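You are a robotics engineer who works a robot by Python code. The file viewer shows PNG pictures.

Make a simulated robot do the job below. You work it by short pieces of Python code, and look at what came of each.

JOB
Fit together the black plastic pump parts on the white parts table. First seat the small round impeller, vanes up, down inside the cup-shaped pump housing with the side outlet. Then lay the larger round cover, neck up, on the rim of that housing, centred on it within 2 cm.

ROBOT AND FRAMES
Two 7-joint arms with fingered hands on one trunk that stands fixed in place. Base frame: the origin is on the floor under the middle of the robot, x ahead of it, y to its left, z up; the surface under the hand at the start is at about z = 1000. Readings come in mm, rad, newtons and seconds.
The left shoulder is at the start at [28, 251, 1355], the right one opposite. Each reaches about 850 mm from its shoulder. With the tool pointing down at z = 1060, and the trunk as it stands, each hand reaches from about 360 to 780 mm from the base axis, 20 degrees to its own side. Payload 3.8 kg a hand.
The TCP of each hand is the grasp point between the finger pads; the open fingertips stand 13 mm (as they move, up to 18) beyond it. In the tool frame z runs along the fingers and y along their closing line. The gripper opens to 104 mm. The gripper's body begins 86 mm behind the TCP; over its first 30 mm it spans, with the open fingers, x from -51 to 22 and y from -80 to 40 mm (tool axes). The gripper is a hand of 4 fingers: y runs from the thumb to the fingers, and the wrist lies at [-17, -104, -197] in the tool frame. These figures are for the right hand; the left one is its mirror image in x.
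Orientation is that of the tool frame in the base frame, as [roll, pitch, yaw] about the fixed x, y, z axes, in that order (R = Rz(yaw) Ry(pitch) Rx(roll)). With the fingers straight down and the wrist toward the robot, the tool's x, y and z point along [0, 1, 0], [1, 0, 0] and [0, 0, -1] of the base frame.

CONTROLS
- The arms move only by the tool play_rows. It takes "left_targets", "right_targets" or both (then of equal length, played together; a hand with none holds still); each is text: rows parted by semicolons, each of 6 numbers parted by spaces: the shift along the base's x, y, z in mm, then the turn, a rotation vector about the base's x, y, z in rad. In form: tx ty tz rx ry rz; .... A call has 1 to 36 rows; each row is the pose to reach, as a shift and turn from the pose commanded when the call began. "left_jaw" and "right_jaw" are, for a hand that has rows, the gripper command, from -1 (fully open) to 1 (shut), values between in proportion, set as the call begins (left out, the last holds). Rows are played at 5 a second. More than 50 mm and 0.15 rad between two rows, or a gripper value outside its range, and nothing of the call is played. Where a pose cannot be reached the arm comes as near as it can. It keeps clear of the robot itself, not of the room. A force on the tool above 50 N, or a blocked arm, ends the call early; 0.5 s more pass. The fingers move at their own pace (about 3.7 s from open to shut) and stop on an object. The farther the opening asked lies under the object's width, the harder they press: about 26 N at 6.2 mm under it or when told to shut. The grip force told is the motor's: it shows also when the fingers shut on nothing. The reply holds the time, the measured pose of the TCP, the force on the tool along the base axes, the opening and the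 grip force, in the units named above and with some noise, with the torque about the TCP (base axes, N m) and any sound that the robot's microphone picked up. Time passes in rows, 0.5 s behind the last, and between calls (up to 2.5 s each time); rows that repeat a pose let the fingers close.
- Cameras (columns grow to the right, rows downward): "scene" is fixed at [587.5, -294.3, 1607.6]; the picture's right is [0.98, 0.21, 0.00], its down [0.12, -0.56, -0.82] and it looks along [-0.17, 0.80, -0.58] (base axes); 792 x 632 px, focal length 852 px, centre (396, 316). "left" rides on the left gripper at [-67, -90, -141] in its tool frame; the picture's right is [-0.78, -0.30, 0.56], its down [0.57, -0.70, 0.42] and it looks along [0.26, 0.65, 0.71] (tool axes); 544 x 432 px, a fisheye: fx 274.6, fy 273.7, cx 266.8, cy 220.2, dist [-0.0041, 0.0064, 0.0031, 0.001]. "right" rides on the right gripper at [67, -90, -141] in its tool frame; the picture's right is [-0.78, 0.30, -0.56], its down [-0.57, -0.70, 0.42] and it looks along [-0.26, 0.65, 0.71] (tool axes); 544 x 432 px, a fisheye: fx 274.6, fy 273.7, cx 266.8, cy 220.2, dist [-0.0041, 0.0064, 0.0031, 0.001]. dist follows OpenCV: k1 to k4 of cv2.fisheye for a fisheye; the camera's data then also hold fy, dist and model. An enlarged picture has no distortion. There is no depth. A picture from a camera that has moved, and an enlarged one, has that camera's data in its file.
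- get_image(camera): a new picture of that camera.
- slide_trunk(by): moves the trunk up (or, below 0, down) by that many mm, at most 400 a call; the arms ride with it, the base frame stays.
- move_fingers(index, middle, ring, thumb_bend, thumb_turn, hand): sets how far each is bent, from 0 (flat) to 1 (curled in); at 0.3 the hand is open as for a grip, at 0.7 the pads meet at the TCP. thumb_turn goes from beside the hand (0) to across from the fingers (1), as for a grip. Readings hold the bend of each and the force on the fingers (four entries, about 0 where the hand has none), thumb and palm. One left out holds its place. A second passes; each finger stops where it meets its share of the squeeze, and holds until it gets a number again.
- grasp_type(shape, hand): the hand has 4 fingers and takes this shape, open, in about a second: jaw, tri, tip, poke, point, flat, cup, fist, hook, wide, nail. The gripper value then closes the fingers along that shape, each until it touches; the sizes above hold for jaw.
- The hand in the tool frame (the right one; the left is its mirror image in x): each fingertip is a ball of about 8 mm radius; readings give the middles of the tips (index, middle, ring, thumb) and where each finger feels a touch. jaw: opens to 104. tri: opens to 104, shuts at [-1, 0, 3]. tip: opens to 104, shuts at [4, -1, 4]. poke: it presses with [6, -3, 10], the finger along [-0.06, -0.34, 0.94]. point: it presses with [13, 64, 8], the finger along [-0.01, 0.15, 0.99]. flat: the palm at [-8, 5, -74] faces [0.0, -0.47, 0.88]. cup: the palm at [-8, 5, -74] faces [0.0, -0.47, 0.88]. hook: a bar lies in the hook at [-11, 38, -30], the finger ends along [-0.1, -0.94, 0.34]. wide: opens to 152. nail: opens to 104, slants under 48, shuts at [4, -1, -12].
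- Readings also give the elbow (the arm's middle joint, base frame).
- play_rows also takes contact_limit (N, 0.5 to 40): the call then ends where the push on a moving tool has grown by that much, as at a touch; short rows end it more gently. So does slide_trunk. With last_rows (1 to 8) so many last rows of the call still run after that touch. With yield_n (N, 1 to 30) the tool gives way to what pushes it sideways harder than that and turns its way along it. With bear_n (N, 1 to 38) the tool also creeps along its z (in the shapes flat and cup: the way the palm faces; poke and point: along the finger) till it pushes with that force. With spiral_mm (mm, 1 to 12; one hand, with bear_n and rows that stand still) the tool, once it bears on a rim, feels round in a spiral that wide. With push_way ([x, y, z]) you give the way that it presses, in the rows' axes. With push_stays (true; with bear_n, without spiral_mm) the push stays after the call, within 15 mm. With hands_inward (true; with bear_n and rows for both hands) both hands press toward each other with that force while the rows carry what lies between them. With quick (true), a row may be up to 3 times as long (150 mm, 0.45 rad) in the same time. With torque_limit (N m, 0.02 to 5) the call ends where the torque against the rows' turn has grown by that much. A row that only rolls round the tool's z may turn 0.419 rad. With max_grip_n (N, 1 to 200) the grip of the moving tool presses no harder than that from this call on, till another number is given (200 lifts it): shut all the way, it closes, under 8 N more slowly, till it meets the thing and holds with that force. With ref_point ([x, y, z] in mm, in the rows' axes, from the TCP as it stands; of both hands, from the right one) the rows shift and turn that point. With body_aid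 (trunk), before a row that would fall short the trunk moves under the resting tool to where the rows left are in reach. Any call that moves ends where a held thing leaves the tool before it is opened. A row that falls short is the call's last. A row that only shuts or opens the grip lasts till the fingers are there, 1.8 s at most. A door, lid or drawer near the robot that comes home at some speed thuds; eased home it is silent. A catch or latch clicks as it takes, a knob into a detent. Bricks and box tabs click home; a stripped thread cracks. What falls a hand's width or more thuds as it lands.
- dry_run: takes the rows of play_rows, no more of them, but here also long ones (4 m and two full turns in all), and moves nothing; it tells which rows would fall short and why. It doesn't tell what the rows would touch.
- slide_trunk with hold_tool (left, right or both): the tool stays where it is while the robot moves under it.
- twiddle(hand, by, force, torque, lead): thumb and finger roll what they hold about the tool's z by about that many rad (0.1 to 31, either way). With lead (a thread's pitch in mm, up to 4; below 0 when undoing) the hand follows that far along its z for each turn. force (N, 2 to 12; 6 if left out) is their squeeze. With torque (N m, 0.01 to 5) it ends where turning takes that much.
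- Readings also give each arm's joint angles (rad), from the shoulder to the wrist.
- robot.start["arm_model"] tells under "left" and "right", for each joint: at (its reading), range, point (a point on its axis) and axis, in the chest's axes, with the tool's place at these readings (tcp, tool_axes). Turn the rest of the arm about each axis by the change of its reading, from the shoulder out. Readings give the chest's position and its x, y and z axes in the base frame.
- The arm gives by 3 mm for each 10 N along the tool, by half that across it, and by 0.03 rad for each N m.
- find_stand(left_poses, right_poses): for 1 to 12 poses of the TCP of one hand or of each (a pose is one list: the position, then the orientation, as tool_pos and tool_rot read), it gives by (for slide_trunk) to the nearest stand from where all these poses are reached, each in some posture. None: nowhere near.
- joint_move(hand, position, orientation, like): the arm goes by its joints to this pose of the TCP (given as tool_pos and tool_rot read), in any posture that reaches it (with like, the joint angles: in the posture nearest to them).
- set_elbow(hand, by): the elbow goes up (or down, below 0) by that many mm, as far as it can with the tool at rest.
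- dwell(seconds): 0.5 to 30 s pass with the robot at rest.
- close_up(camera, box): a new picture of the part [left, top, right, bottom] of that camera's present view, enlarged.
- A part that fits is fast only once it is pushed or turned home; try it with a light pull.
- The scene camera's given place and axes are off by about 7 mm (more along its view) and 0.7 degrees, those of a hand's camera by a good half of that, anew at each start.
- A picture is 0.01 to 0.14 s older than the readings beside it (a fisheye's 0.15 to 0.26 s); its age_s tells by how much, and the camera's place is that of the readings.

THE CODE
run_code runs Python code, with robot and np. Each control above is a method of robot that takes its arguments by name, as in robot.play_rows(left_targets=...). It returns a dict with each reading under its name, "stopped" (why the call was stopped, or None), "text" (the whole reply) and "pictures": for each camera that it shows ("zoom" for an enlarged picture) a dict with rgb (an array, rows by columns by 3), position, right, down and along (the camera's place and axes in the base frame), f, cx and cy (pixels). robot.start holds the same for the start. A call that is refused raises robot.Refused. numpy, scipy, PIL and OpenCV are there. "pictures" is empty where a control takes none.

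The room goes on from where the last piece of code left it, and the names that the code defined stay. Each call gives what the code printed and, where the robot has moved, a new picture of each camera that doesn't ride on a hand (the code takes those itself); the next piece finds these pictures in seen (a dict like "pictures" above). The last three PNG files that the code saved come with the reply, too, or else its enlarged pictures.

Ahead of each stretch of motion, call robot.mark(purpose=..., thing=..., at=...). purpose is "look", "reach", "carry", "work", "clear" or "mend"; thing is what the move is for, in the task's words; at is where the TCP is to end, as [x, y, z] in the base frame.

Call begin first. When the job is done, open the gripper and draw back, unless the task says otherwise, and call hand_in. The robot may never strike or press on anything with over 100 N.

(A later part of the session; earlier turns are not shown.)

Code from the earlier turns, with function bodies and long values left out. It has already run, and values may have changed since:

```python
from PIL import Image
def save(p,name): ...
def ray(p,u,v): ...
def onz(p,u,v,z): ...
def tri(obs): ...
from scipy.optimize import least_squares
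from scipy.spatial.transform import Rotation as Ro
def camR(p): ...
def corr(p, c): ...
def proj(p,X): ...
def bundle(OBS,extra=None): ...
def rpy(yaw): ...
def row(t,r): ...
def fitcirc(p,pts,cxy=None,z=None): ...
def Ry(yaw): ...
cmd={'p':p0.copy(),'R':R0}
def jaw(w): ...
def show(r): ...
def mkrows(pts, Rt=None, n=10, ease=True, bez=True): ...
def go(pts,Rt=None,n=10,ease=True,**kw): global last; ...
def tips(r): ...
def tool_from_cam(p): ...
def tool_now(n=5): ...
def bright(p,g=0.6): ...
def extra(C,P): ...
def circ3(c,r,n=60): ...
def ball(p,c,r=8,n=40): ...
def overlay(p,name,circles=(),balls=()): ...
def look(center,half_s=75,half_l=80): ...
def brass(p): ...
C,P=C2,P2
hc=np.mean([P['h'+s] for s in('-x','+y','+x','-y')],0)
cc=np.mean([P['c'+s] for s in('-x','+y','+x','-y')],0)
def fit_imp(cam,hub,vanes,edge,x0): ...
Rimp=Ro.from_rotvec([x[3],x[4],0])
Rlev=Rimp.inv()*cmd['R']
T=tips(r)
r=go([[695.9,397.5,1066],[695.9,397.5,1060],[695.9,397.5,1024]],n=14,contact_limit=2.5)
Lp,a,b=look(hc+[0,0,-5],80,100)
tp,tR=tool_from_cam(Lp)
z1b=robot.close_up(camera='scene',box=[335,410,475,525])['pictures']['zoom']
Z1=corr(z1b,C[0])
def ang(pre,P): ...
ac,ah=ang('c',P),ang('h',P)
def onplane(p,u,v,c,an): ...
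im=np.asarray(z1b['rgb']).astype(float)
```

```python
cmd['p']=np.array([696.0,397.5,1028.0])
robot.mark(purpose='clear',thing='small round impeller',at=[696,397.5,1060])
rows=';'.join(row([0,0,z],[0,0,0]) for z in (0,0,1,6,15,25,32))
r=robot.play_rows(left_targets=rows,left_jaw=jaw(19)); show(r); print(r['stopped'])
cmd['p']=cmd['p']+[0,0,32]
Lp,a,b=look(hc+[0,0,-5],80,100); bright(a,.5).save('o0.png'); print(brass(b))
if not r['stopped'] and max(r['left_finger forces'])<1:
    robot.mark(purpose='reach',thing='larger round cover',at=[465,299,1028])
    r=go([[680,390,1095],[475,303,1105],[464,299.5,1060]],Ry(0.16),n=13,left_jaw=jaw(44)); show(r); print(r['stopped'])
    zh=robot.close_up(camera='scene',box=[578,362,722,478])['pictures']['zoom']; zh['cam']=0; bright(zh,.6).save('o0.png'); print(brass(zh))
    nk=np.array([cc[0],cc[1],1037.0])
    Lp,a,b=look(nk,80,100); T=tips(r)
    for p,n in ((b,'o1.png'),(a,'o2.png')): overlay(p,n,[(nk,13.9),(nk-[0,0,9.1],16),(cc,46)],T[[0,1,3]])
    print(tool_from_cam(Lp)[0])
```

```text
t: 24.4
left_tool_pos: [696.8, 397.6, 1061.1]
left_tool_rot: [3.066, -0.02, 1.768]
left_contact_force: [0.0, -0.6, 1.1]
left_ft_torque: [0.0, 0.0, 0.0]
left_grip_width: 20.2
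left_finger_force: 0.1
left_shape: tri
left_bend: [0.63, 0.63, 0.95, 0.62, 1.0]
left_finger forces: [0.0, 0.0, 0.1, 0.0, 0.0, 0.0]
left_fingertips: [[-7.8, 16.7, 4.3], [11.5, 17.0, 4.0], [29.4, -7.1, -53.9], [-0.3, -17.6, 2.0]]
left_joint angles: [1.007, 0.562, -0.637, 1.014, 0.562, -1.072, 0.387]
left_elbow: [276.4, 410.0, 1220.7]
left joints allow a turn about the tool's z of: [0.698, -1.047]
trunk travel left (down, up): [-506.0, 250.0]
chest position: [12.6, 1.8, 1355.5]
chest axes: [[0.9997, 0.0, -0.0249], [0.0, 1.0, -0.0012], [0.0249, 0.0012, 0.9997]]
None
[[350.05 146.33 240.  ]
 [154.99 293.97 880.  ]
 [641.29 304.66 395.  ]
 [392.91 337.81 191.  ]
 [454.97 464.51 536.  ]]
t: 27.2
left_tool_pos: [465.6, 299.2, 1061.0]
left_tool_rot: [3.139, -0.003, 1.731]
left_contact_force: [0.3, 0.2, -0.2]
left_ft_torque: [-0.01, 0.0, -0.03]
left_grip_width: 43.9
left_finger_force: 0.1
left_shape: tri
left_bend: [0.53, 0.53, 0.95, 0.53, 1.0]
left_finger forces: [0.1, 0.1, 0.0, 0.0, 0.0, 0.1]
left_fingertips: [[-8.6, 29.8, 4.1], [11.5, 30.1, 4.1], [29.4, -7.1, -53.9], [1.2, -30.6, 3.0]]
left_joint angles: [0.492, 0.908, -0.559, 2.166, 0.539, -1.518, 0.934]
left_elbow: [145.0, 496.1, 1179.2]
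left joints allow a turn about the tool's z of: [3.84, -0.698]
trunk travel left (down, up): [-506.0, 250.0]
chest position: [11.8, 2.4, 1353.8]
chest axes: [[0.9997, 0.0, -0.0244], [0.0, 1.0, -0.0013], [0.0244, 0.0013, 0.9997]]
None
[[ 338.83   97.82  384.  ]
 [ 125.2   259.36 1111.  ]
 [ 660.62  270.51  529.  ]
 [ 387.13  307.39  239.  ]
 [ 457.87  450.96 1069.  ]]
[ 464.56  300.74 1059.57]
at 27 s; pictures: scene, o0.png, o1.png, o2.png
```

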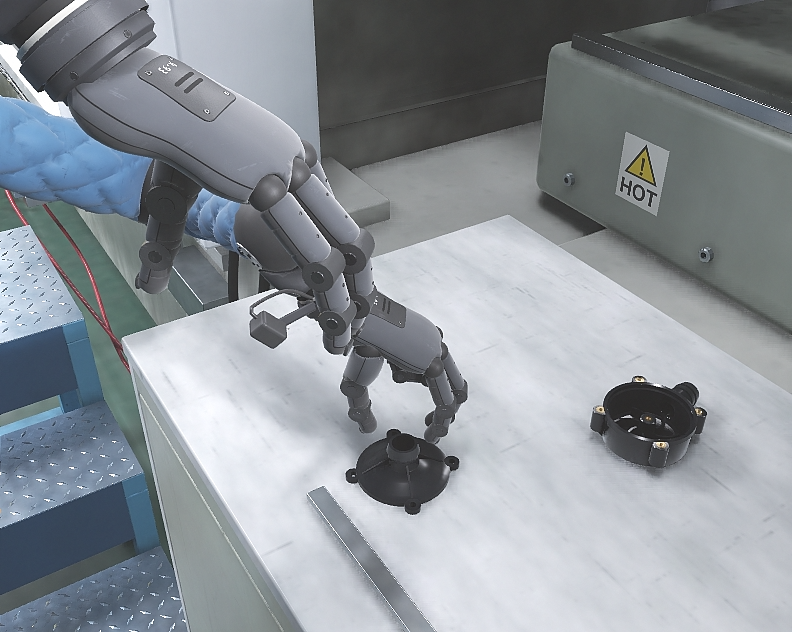

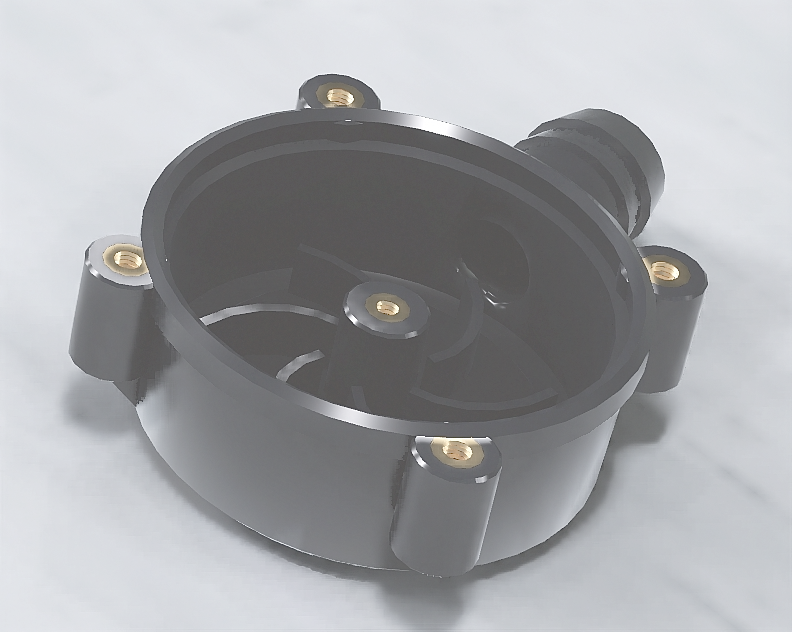

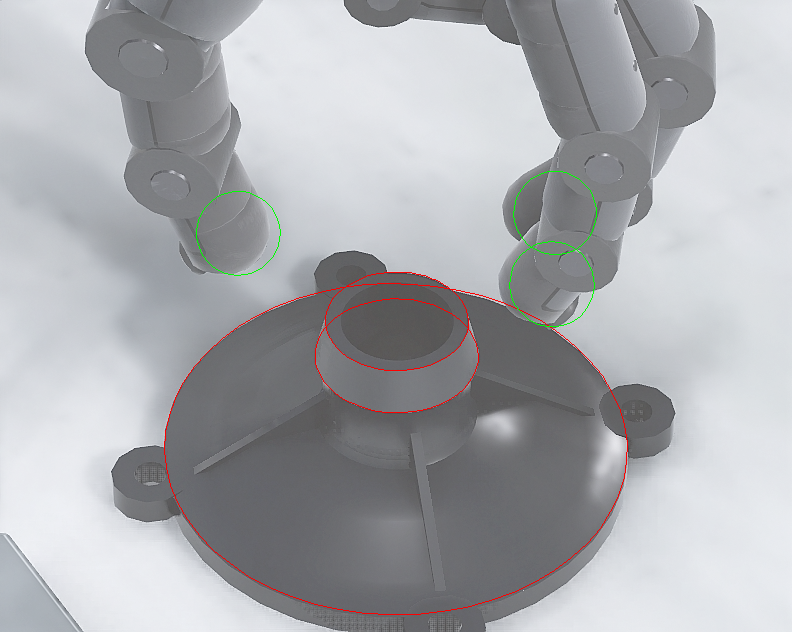

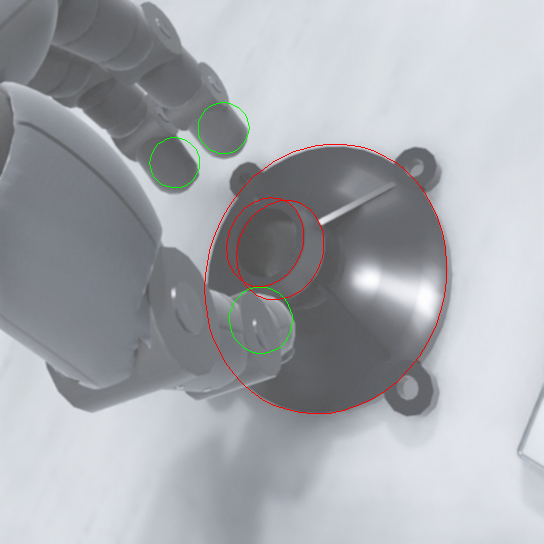

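```python
robot.mark(purpose='reach',thing='larger round cover',at=[465,299,1028])
b_prev=b
r=go([cmd['p']+[1.0,-0.4,-32.5]],n=7,contact_limit=2.5); show(r); print(r['stopped'])
Lp,a,b=look(nk,80,100); bright(b).save('o0.png')
def dark(p,box): 
    return (np.asarray(p['rgb'])[box[1]:box[3],box[0]:box[2]].mean(2)<110)
same=np.mean(dark(b,(90,470,300,620))==dark(b_prev,(90,470,300,620))); print('same',same)
if same>0.93:
    dz=0.7 if r['stopped'] else 0
    r=go([cmd['p']+[0,0,dz]],n=3,left_jaw=1,max_grip_n=10); show(r); print(r['stopped'])
    Lp,a,b=look(nk,80,100)
    for p,n in ((b,'o1.png'),(a,'o2.png')): overlay(p,n,[(nk,13.9),(cc,46)])
```

```text
t: 29.2
left_tool_pos: [465.5, 299.5, 1028.7]
left_tool_rot: [3.139, -0.003, 1.731]
left_contact_force: [0.3, -0.9, -0.8]
left_ft_torque: [0.0, -0.01, 0.01]
left_grip_width: 43.9
left_finger_force: 0.0
left_shape: tri
left_bend: [0.53, 0.53, 0.95, 0.53, 1.0]
left_finger forces: [0.0, 0.0, 0.1, 0.1, 0.0, 0.0]
left_fingertips: [[-8.6, 29.8, 4.1], [11.5, 30.1, 4.1], [29.4, -7.1, -53.9], [1.2, -30.6, 3.0]]
left_joint angles: [0.435, 0.892, -0.585, 2.119, 0.475, -1.44, 0.937]
left_elbow: [136.8, 488.9, 1166.3]
left joints allow a turn about the tool's z of: [3.84, -0.698]
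trunk travel left (down, up): [-506.0, 250.0]
chest position: [11.8, 2.3, 1353.8]
chest axes: [[0.9997, 0.0, -0.0244], [0.0, 1.0, -0.0013], [0.0244, 0.0013, 0.9997]]
None
same 0.9993968253968254
t: 31.2
left_tool_pos: [465.6, 299.3, 1029.1]
left_tool_rot: [3.139, -0.001, 1.731]
left_contact_force: [-0.1, 0.6, 0.5]
left_mean force: [-0.06, 0.05, 0.11]
left_ft_torque: [0.02, -0.06, -0.01]
left_grip_width: 23.6
left_finger_force: 9.9
left_shape: tri
left_bend: [0.62, 0.63, 1.0, 0.6, 1.0]
left_finger forces: [6.2, 1.5, 0.0, 0.0, 7.6, 0.0]
left_fingertips: [[-7.2, 18.4, 4.0], [11.6, 17.6, 2.7], [29.9, -6.9, -61.6], [0.7, -20.4, 1.6]]
left_touch: [[-7.4, 13.4, 3.2], [8.0, 11.8, 4.2], -, [-0.2, -13.9, 2.2]]
left_joint angles: [0.435, 0.892, -0.585, 2.121, 0.473, -1.44, 0.937]
left_elbow: [136.8, 488.9, 1166.3]
left joints allow a turn about the tool's z of: [3.84, -0.698]
trunk travel left (down, up): [-506.0, 250.0]
chest position: [11.8, 2.3, 1353.8]
chest axes: [[0.9997, 0.0, -0.0244], [0.0, 1.0, -0.0013], [0.0244, 0.0013, 0.9997]]
None
at 31 s; pictures: scene, o0.png, o1.png, o2.png
```

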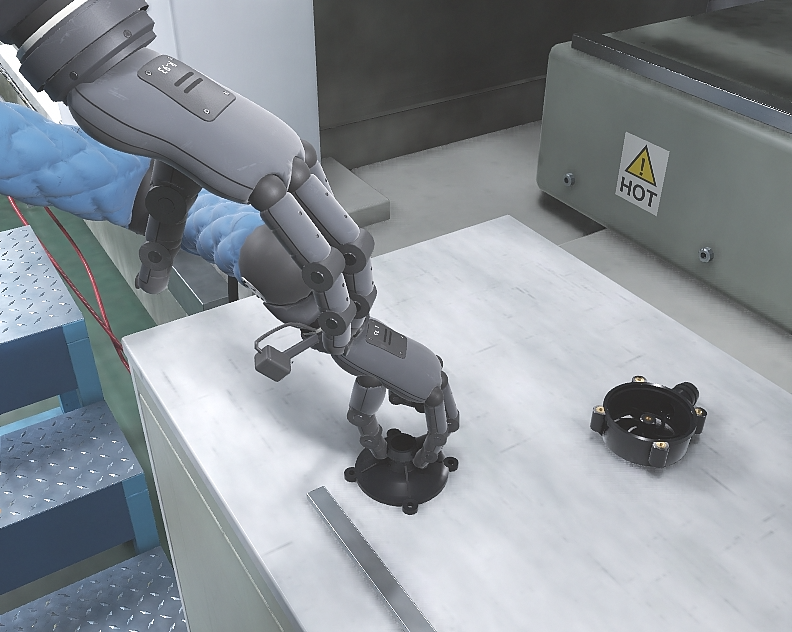

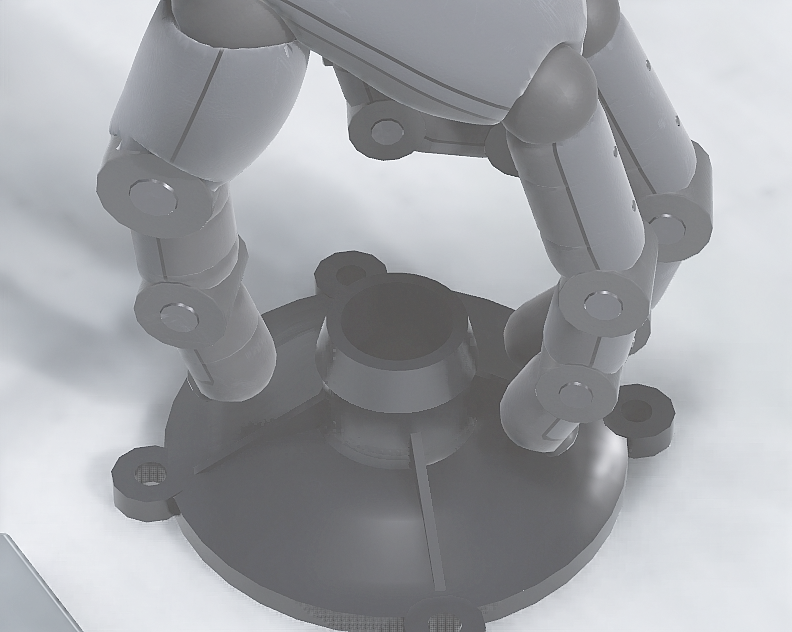

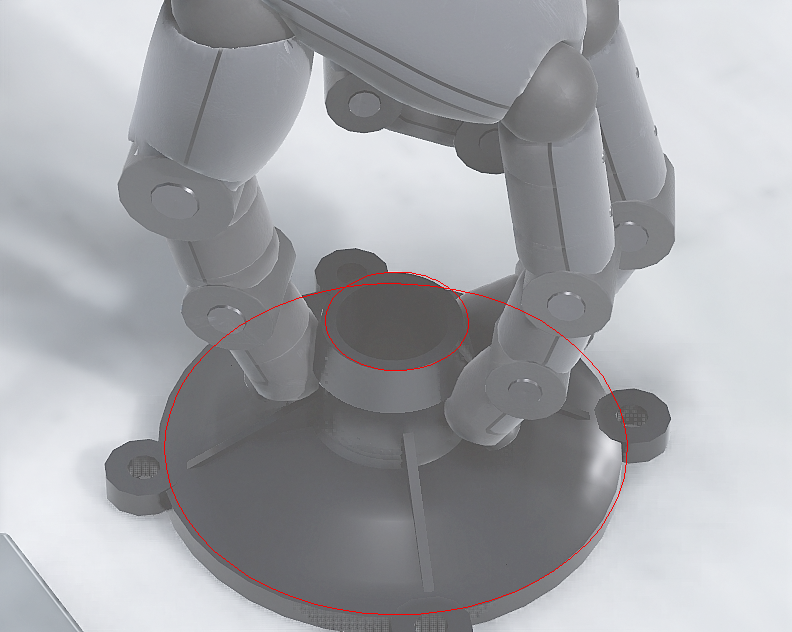

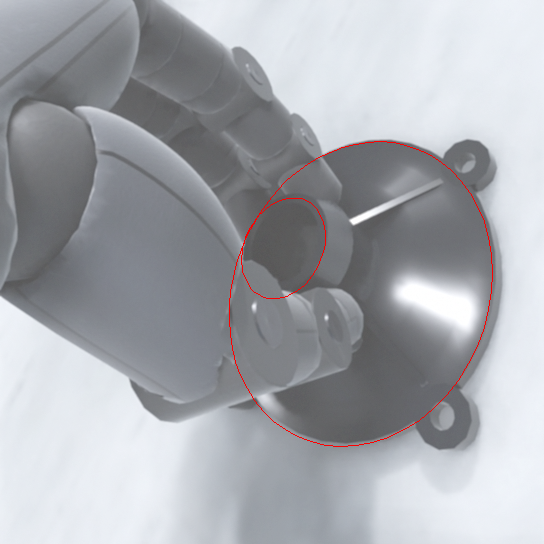

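```python
pick2=cmd['p'].copy()
robot.mark(purpose='carry',thing='larger round cover',at=[698,397,1069])
r=go([cmd['p']+[0,0,10],cmd['p']+[4,2,24]],n=4); show(r); print(r['stopped'])
Lp,a,b=look(nk+[4,2,0],80,110); bright(b).save('o1.png'); bright(a).save('o2.png'); print(tool_from_cam(Lp)[0],cmd['p'])
```

```text
t: 32.5
left_tool_pos: [468.7, 301.3, 1053.9]
left_tool_rot: [3.139, -0.001, 1.731]
left_contact_force: [-0.4, -0.7, -0.7]
left_ft_torque: [0.03, -0.01, -0.04]
left_grip_width: 23.2
left_finger_force: 9.3
left_shape: tri
left_bend: [0.62, 0.63, 1.0, 0.6, 1.0]
left_finger forces: [6.1, 1.5, 0.1, 0.0, 7.5, 0.0]
left_fingertips: [[-7.2, 18.4, 4.0], [10.6, 16.8, 3.0], [29.4, -5.2, -62.5], [0.7, -20.4, 1.6]]
left_touch: [[-6.7, 12.3, 3.5], [6.8, 12.0, 2.6], -, [0.3, -14.3, 3.8]]
left_joint angles: [0.483, 0.897, -0.562, 2.136, 0.525, -1.494, 0.922]
left_elbow: [145.7, 492.6, 1174.8]
left joints allow a turn about the tool's z of: [3.84, -0.698]
trunk travel left (down, up): [-506.0, 250.0]
chest position: [11.9, 2.4, 1353.8]
chest axes: [[0.9997, 0.0, -0.0245], [0.0, 1.0, -0.0013], [0.0245, 0.0013, 0.9997]]
None
[ 470.22  302.23 1052.22] [ 469.   301.1 1051.5]
at 32 s; pictures: scene, o1.png, o2.png
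```

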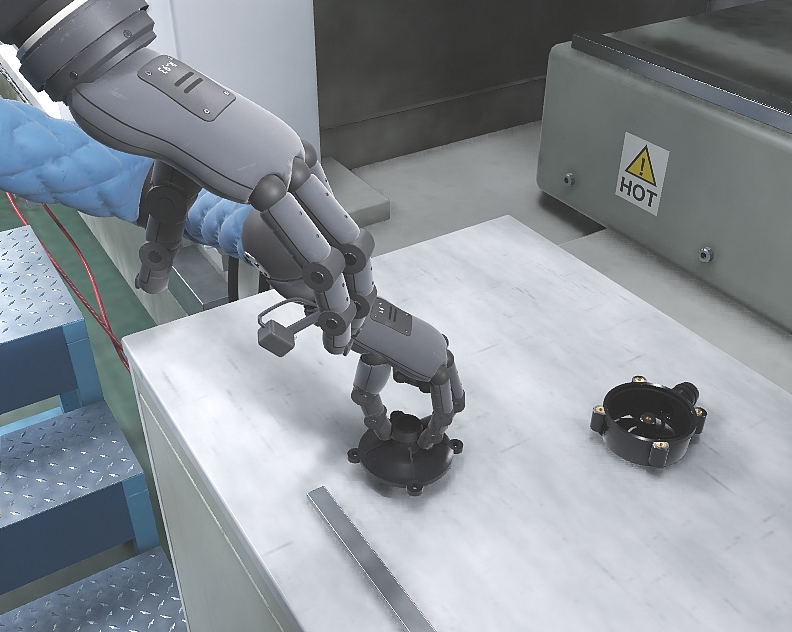

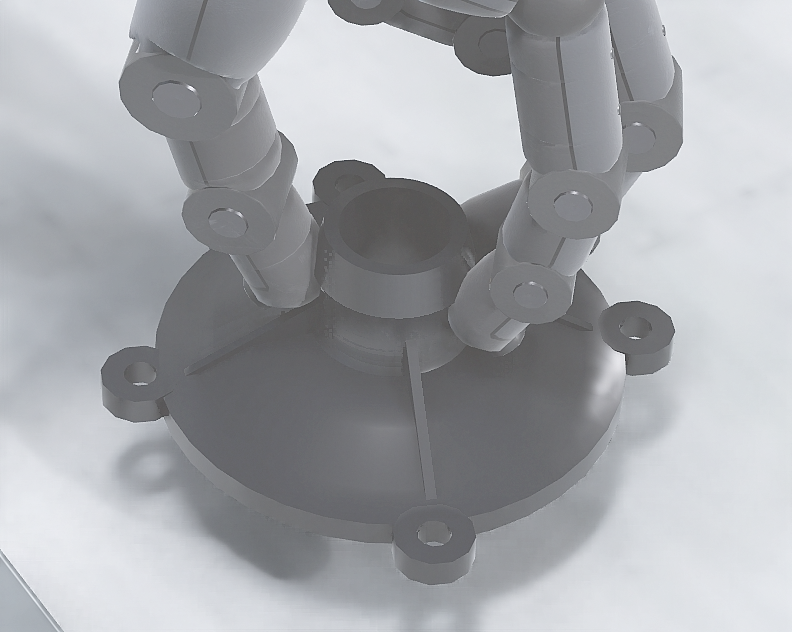

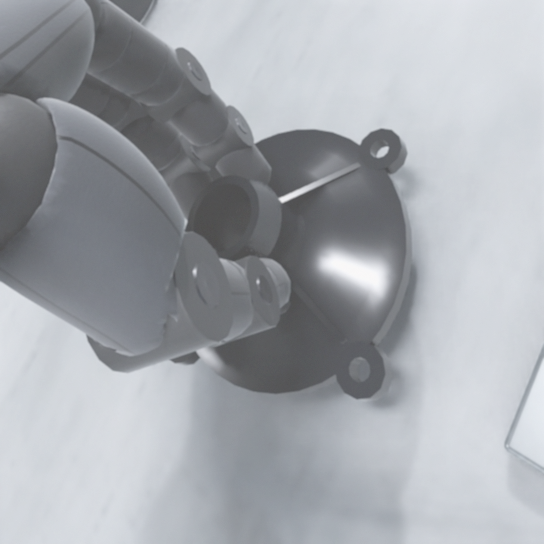

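```python
re_=np.mean([np.linalg.norm((P['c'+s]-cc)[:2]) for s in('-x','+y','+x','-y')]); print(re_)
def fit_cov(obs,x0,wz=3):
    # obs: (cam,key,uv); key 0..3 ears, 'n' neck top
    def f(x):
        Rm=Ro.from_rotvec([x[3],x[4],0]); r=[]
        for cam,k,uv in obs:
            m=[0,0,32.8] if k=='n' else [re_*np.cos(x[5]+k*np.pi/2),re_*np.sin(x[5]+k*np.pi/2),0]
            r+=list(proj(cam,x[:3]+Rm.apply(m))[0]-uv)
        r.append((x[2]-x0[2])*wz); return r
    s=least_squares(f,x0); return s.x,np.abs(s.fun).max()
x,e=fit_cov([(Z1,0,(653,281)),(Z1,1,(335,131)),(Z1,2,(112,351)),(Z1,3,(439,519)),(Z1,'n',(386.5,181))],np.r_[cc,0,0,ac]); print('on table',x[:3],np.degrees(x[3:]),e)
q=corr(b,C[0])
x,e=fit_cov([(q,0,(635,327)),(q,1,(349,183)),(q,2,(140,373)),(q,3,(434,533)),(q,'n',(395.5,225))],np.r_[cc+[4,2,24.5],0,0,ac]); print(x[:3],np.degrees(x[3:]),e)
dR=Ro.from_rotvec([0,0,ah-x[5]])*Ro.from_rotvec([x[3],x[4],0]).inv()
Rcov=dR*cmd['R']
off=dR.apply(x[:3]-cmd['p']); print(off,np.degrees(dR.as_rotvec()))
tg=np.r_[hc[:2]-off[:2]-[1.5,0],1083]; print(tg)
rows,Q=mkrows([[485,308,1100],[660,382,1115],tg],Rcov,15)
print(Q); print(robot.dry_run(left_targets=rows+';'+row(tg-[0,0,25]-cmd['p'],dR.as_rotvec()))['text'])
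```

```text
49.23432603982021
on table [ 465.47  300.19 1004.3 ] [-0.06  0.13 22.77] 0.46646583196672964
[ 467.79  301.24 1028.78] [-0.07  1.53 21.48] 0.36058485237686
[ -0.56   0.27 -22.75] [ -0.07  -1.53 -10.78]
[ 697.19  397.4  1083.  ]
[[ 470.05  301.55 1054.15]
 [ 474.53  303.46 1061.1 ]
 [ 484.27  307.61 1069.88]
 [ 499.3   313.98 1078.42]
 [ 518.66  322.18 1085.85]
 [ 541.19  331.71 1091.84]
 [ 565.7   342.07 1096.22]
 [ 590.97  352.74 1098.93]
 [ 615.8   363.22 1099.91]
 [ 639.    373.   1099.2 ]
 [ 659.44  381.6  1096.88]
 [ 676.11  388.6  1093.2 ]
 [ 688.12  393.63 1088.72]
 [ 695.04  396.51 1084.69]
 [ 697.19  397.4  1083.  ]]
every row is in reach
left fingertips at the last pose, as now bent (base frame): [[717.0, 389.0, 1055.0], [715.0, 408.0, 1056.0], [692.0, 428.0, 1123.0], [678.0, 399.0, 1056.0]]
at 32 s; pictures: scene
```

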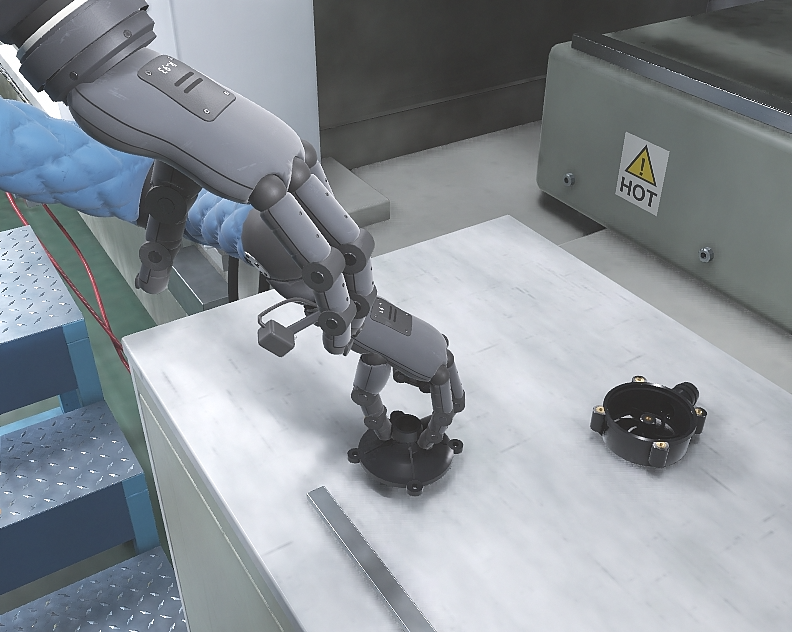

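```python
robot.mark(purpose='carry',thing='larger round cover',at=[697,397.5,1067])
tg[2]=1080
r=go([[485,308,1100],[660,382,1115],tg],Rcov,n=15); show(r); print(r['stopped'])
Lp,a,b=look(hc+[0,0,10],80,110)
cz=np.r_[hc[:2],1057.5]
ears=[(cz+[re_*np.cos(ah+k*np.pi/2),re_*np.sin(ah+k*np.pi/2),0],3) for k in range(4)]
for p,n in ((b,'o1.png'),(a,'o2.png')): overlay(p,n,ears+[(P['h'+s],3) for s in('-x','+y','+x','-y')])
bright(b).save('o0.png'); print(brass(a),brass(b))
```

```text
t: 35.9
left_tool_pos: [699.9, 397.7, 1079.9]
left_tool_rot: [3.113, 0.003, 1.545]
left_contact_force: [0.0, -0.5, -0.3]
left_ft_torque: [0.01, -0.03, -0.01]
left_grip_width: 22.6
left_finger_force: 10.3
left_shape: tri
left_bend: [0.62, 0.64, 1.0, 0.61, 1.0]
left_finger forces: [6.4, 1.4, 0.0, 0.0, 7.8, 0.0]
left_fingertips: [[-7.2, 18.4, 4.0], [10.6, 16.8, 3.0], [29.7, -4.3, -63.9], [0.5, -19.3, 3.1]]
left_touch: [[-7.4, 13.1, 4.2], [7.3, 11.6, 3.5], -, [-1.5, -13.8, 3.2]]
left_joint angles: [1.093, 0.552, -0.593, 0.88, 0.789, -1.087, 0.009]
left_elbow: [289.3, 403.8, 1241.0]
left joints allow a turn about the tool's z of: [0.349, -1.222]
trunk travel left (down, up): [-506.0, 250.0]
chest position: [13.3, 2.3, 1354.3]
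chest axes: [[0.9997, 0.0, -0.0252], [0.0, 1.0, -0.0013], [0.0252, 0.0013, 0.9997]]
None
[[357.65 149.3   74.  ]] [[143.85 354.59 401.  ]
 [448.37 523.24 381.  ]]
at 36 s; pictures: scene, o1.png, o2.png, o0.png
```

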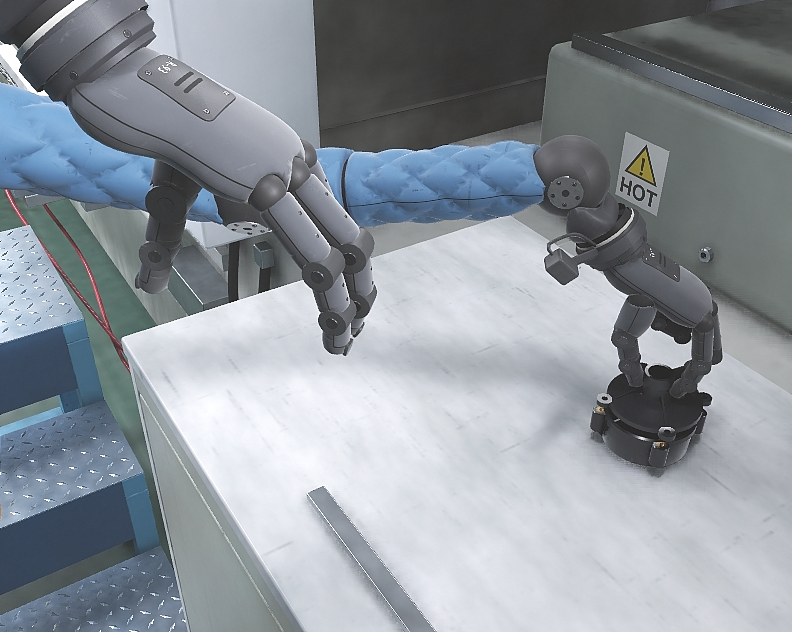

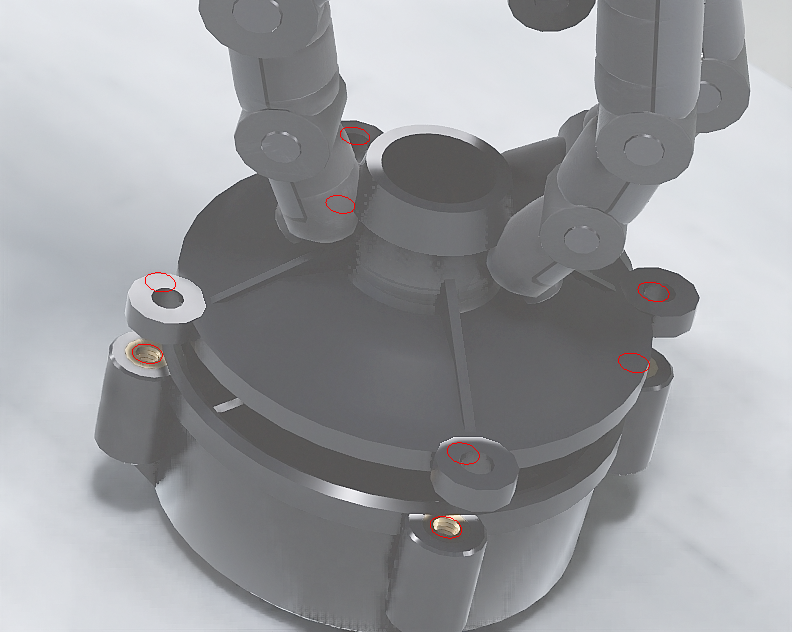

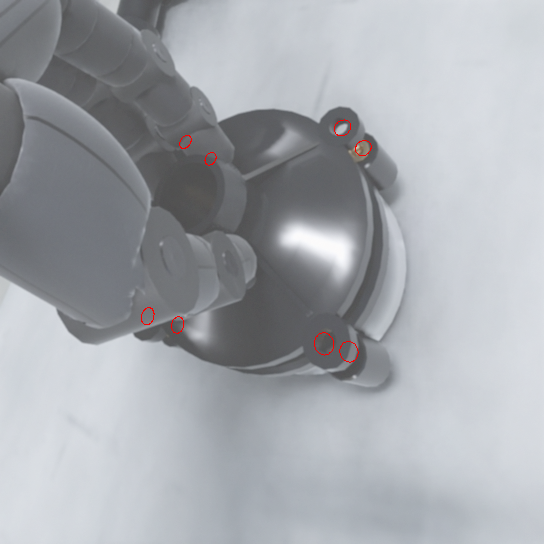

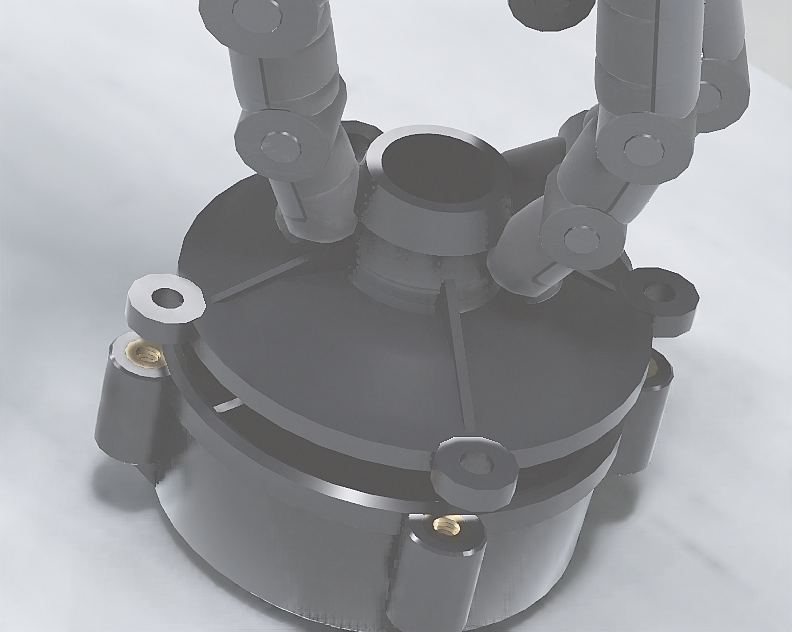

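```python
q=corr(b,C[0]); qa=corr(a,C[1])
sh=proj(qa,P['h-y'])[0]-[359.5,149]; print(sh)
obs=[(q,0,(658,292)),(q,2,(167,297.5)),(q,3,(476,462)),(q,'n',(437.5,167.5)),(qa,3,np.array([342,129])+sh),(qa,2,np.array([325,343])+sh)]
x,e=fit_cov(obs,np.r_[hc[:2],1056,0,0,ah],wz=1); print(x[:3],np.degrees(x[3:]),e,hc,np.degrees(ah))
x_,e=fit_cov(obs[:4],np.r_[hc[:2],1056,0,0,ah],wz=1); print(x_[:3],np.degrees(x_[3:]),e)
```

```text
[ 3.72 -0.93]
[ 699.47  397.79 1055.62] [ 0.74 -1.24 11.79] 4.382709634939147 [ 698.13  397.68 1038.67] 10.704556451601059
[ 699.52  397.65 1055.72] [ 0.35 -1.04 12.21] 0.632348310192242
at 36 s; pictures: none, as the robot has not moved
```

```python
robot.mark(purpose='carry',thing='larger round cover',at=[698,397.5,1068])
rv=np.radians([-0.5,1.1,-1.3])
rows=';'.join(row([-0.9*s,0.2*s,-z],rv*s) for s,z in ((.4,2),(.8,5),(1,7.5),(1,9.5),(1,11),(1,12.5),(1,14),(1,15.5),(1,17)))
r=robot.play_rows(left_targets=rows,contact_limit=2.5); show(r); print(r['stopped'])
cmd['p']=np.array(r['left_tool_pos']); cmd['R']=Ro.from_rotvec(rv)*cmd['R']
Lp,a,b=look(hc+[0,0,5],80,110)
cz=np.r_[hc[:2],1044.2]
ears=[(cz+[re_*np.cos(ah+k*np.pi/2),re_*np.sin(ah+k*np.pi/2),0],3) for k in range(4)]
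for p,n in ((b,'o1.png'),(a,'o2.png')): overlay(p,n,ears+[(cz+[0,0,32.8],13.9)])
```

```text
t: 38.1
left_tool_pos: [697.1, 398.0, 1069.2]
left_tool_rot: [3.132, 0.011, 1.519]
left_contact_force: [0.2, -0.1, 0.8]
left_ft_torque: [0.0, -0.04, 0.01]
left_grip_width: 23.3
left_finger_force: 10.8
left_shape: tri
left_bend: [0.62, 0.64, 1.0, 0.61, 1.0]
left_finger forces: [6.4, 1.8, 0.1, 0.0, 8.1, 0.0]
left_fingertips: [[-7.2, 18.4, 4.0], [11.8, 17.4, 1.4], [29.7, -4.3, -63.9], [1.3, -19.9, 1.3]]
left_touch: [[-8.2, 12.8, 4.5], [8.5, 12.4, 2.4], -, [-1.6, -13.4, 2.7]]
left_joint angles: [1.094, 0.536, -0.59, 0.829, 0.815, -1.075, -0.051]
left_elbow: [289.1, 400.5, 1238.6]
left joints allow a turn about the tool's z of: [0.349, -1.222]
trunk travel left (down, up): [-506.0, 250.0]
chest position: [13.2, 2.2, 1354.3]
chest axes: [[0.9997, 0.0, -0.0251], [0.0, 1.0, -0.0013], [0.0251, 0.0013, 0.9997]]
stopped in row 9 (left hand): the force on the tool changed by as much as was asked; the commanded pose now lies on the row's line, as far along as the tool got
stopped in row 9 (left hand): the force on the tool changed by as much as was asked; the commanded pose now lies on the row's line, as far along as the tool got
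at 38 s; pictures: scene, o1.png, o2.png
```

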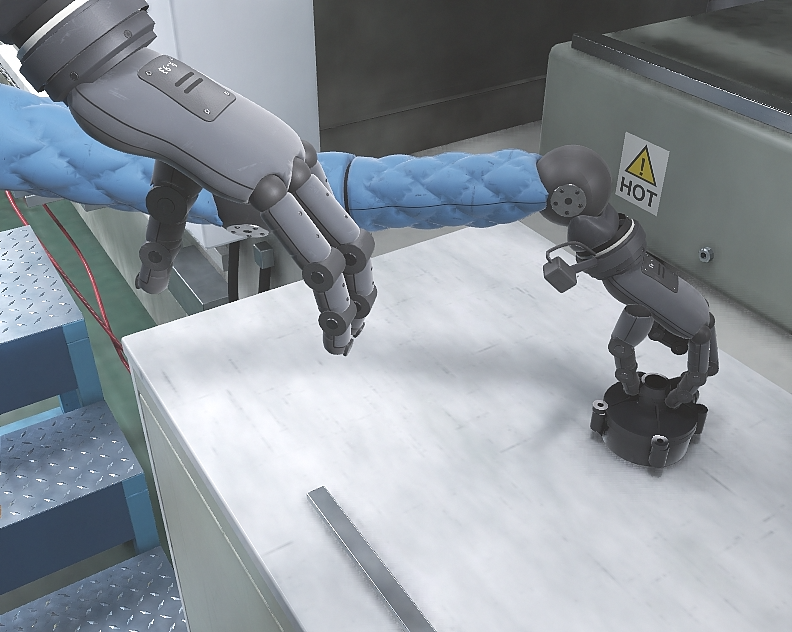

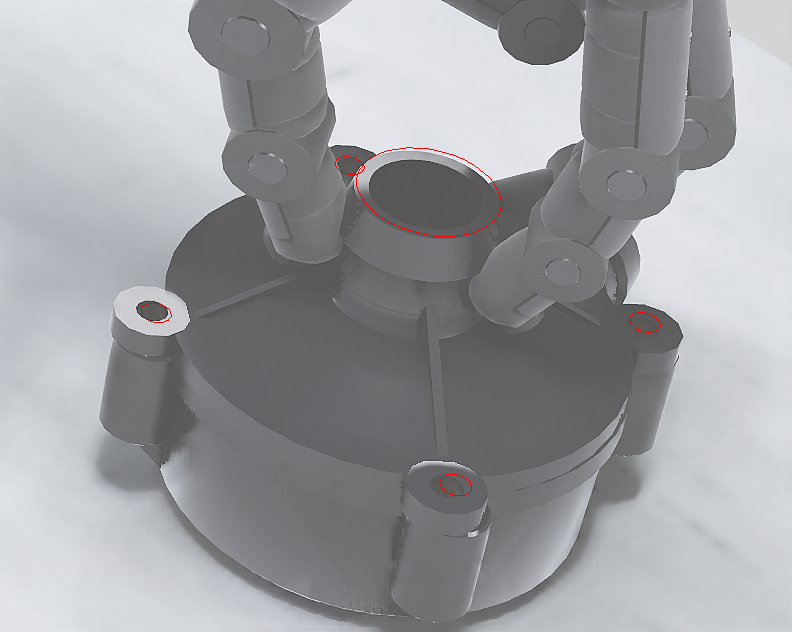

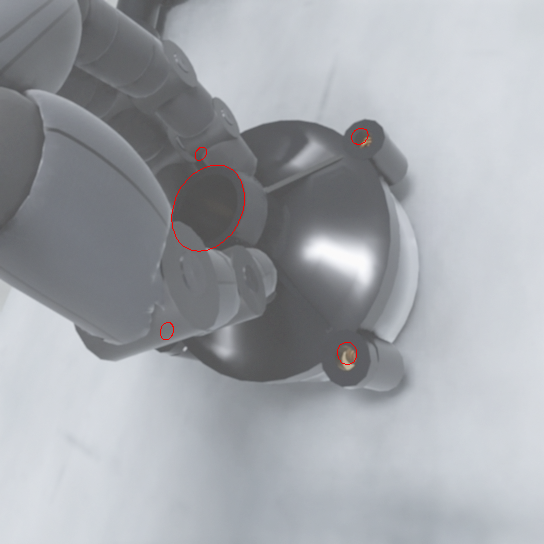

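```python
end=cmd['p']+[-150,10,130]
robot.mark(purpose='clear',thing='larger round cover',at=end.tolist())
rows,Q=mkrows([cmd['p']+[0,0,70],cmd['p']+[-10,0,115],end],None,12)
rows=';'.join([row([0,0,0],[0,0,0])]*4)+';'+rows
r=robot.play_rows(left_targets=rows,left_jaw=-1); show(r); print(r['stopped']); cmd['p']=end
zf=robot.close_up(camera='scene',box=[578,362,722,478])['pictures']['zoom']; zf['cam']=0
overlay(zf,'o1.png',ears+[(cz+[0,0,32.8],13.9)])
Lp=robot.get_image(camera='left')['pictures']['left']; save(Lp,'L.png')
zr2=robot.close_up(camera='right',box=[75,85,150,160])['pictures']['zoom']; zr2['cam']=2; overlay(zr2,'o2.png',ears+[(cz+[0,0,32.8],13.9)])
```

```text
t: 43.5
left_tool_pos: [547.5, 408.3, 1199.0]
left_tool_rot: [3.13, 0.01, 1.519]
left_contact_force: [0.1, -0.2, 0.6]
left_ft_torque: [0.04, -0.01, -0.03]
left_grip_width: 93.9
left_finger_force: 0.1
left_shape: tri
left_bend: [0.31, 0.3, 0.95, 0.36, 0.98]
left_finger forces: [0.0, 0.1, 0.0, 0.0, 0.0, 0.0]
left_fingertips: [[-11.9, 58.9, 3.7], [11.0, 58.6, 4.6], [29.7, -7.0, -53.6], [-0.6, -60.4, 1.5]]
left_joint angles: [0.874, 0.965, -0.405, 1.723, 0.997, -1.504, 0.314]
left_elbow: [189.8, 510.8, 1246.0]
left joints allow a turn about the tool's z of: [1.745, -2.793]
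trunk travel left (down, up): [-506.0, 250.0]
chest position: [12.6, 1.9, 1354.3]
chest axes: [[0.9997, -0.0001, -0.0248], [0.0, 1.0, -0.0015], [0.0248, 0.0015, 0.9997]]
None
at 44 s; pictures: scene, o1.png, L.png, o2.png
```

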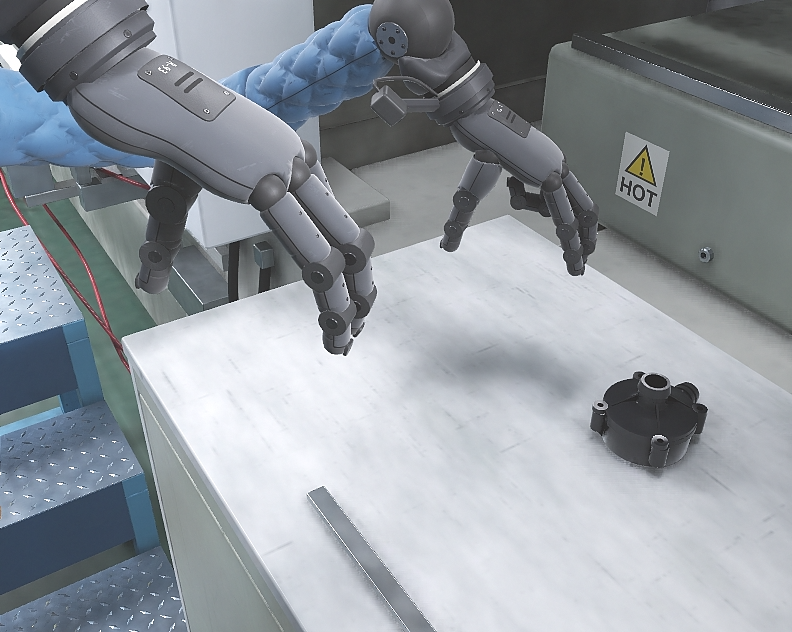

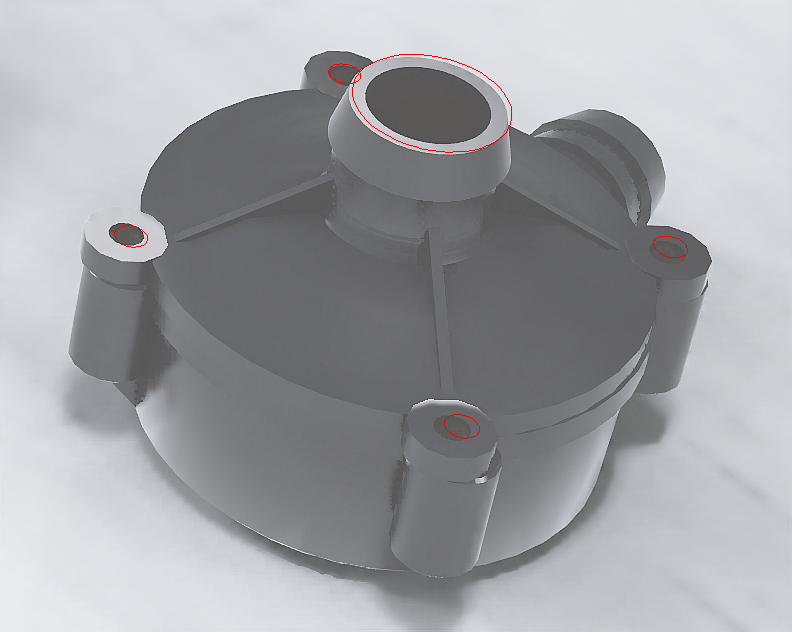

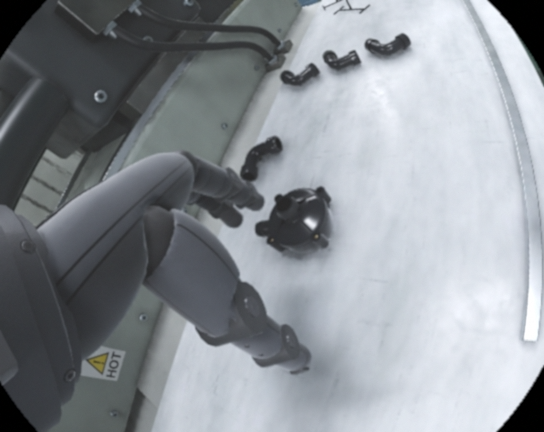

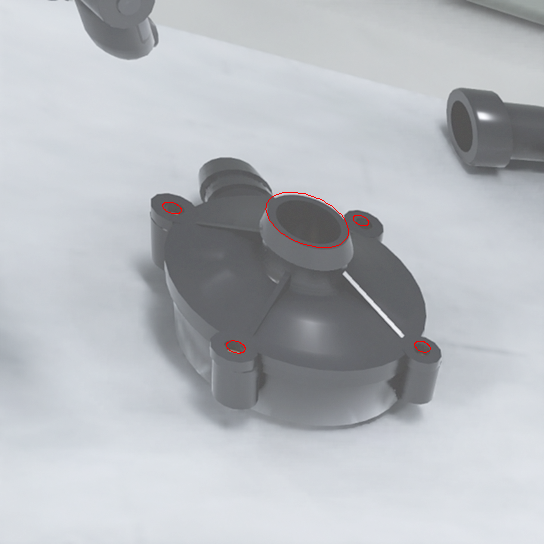

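Request:
hand_in()

```text
Handed in.
```

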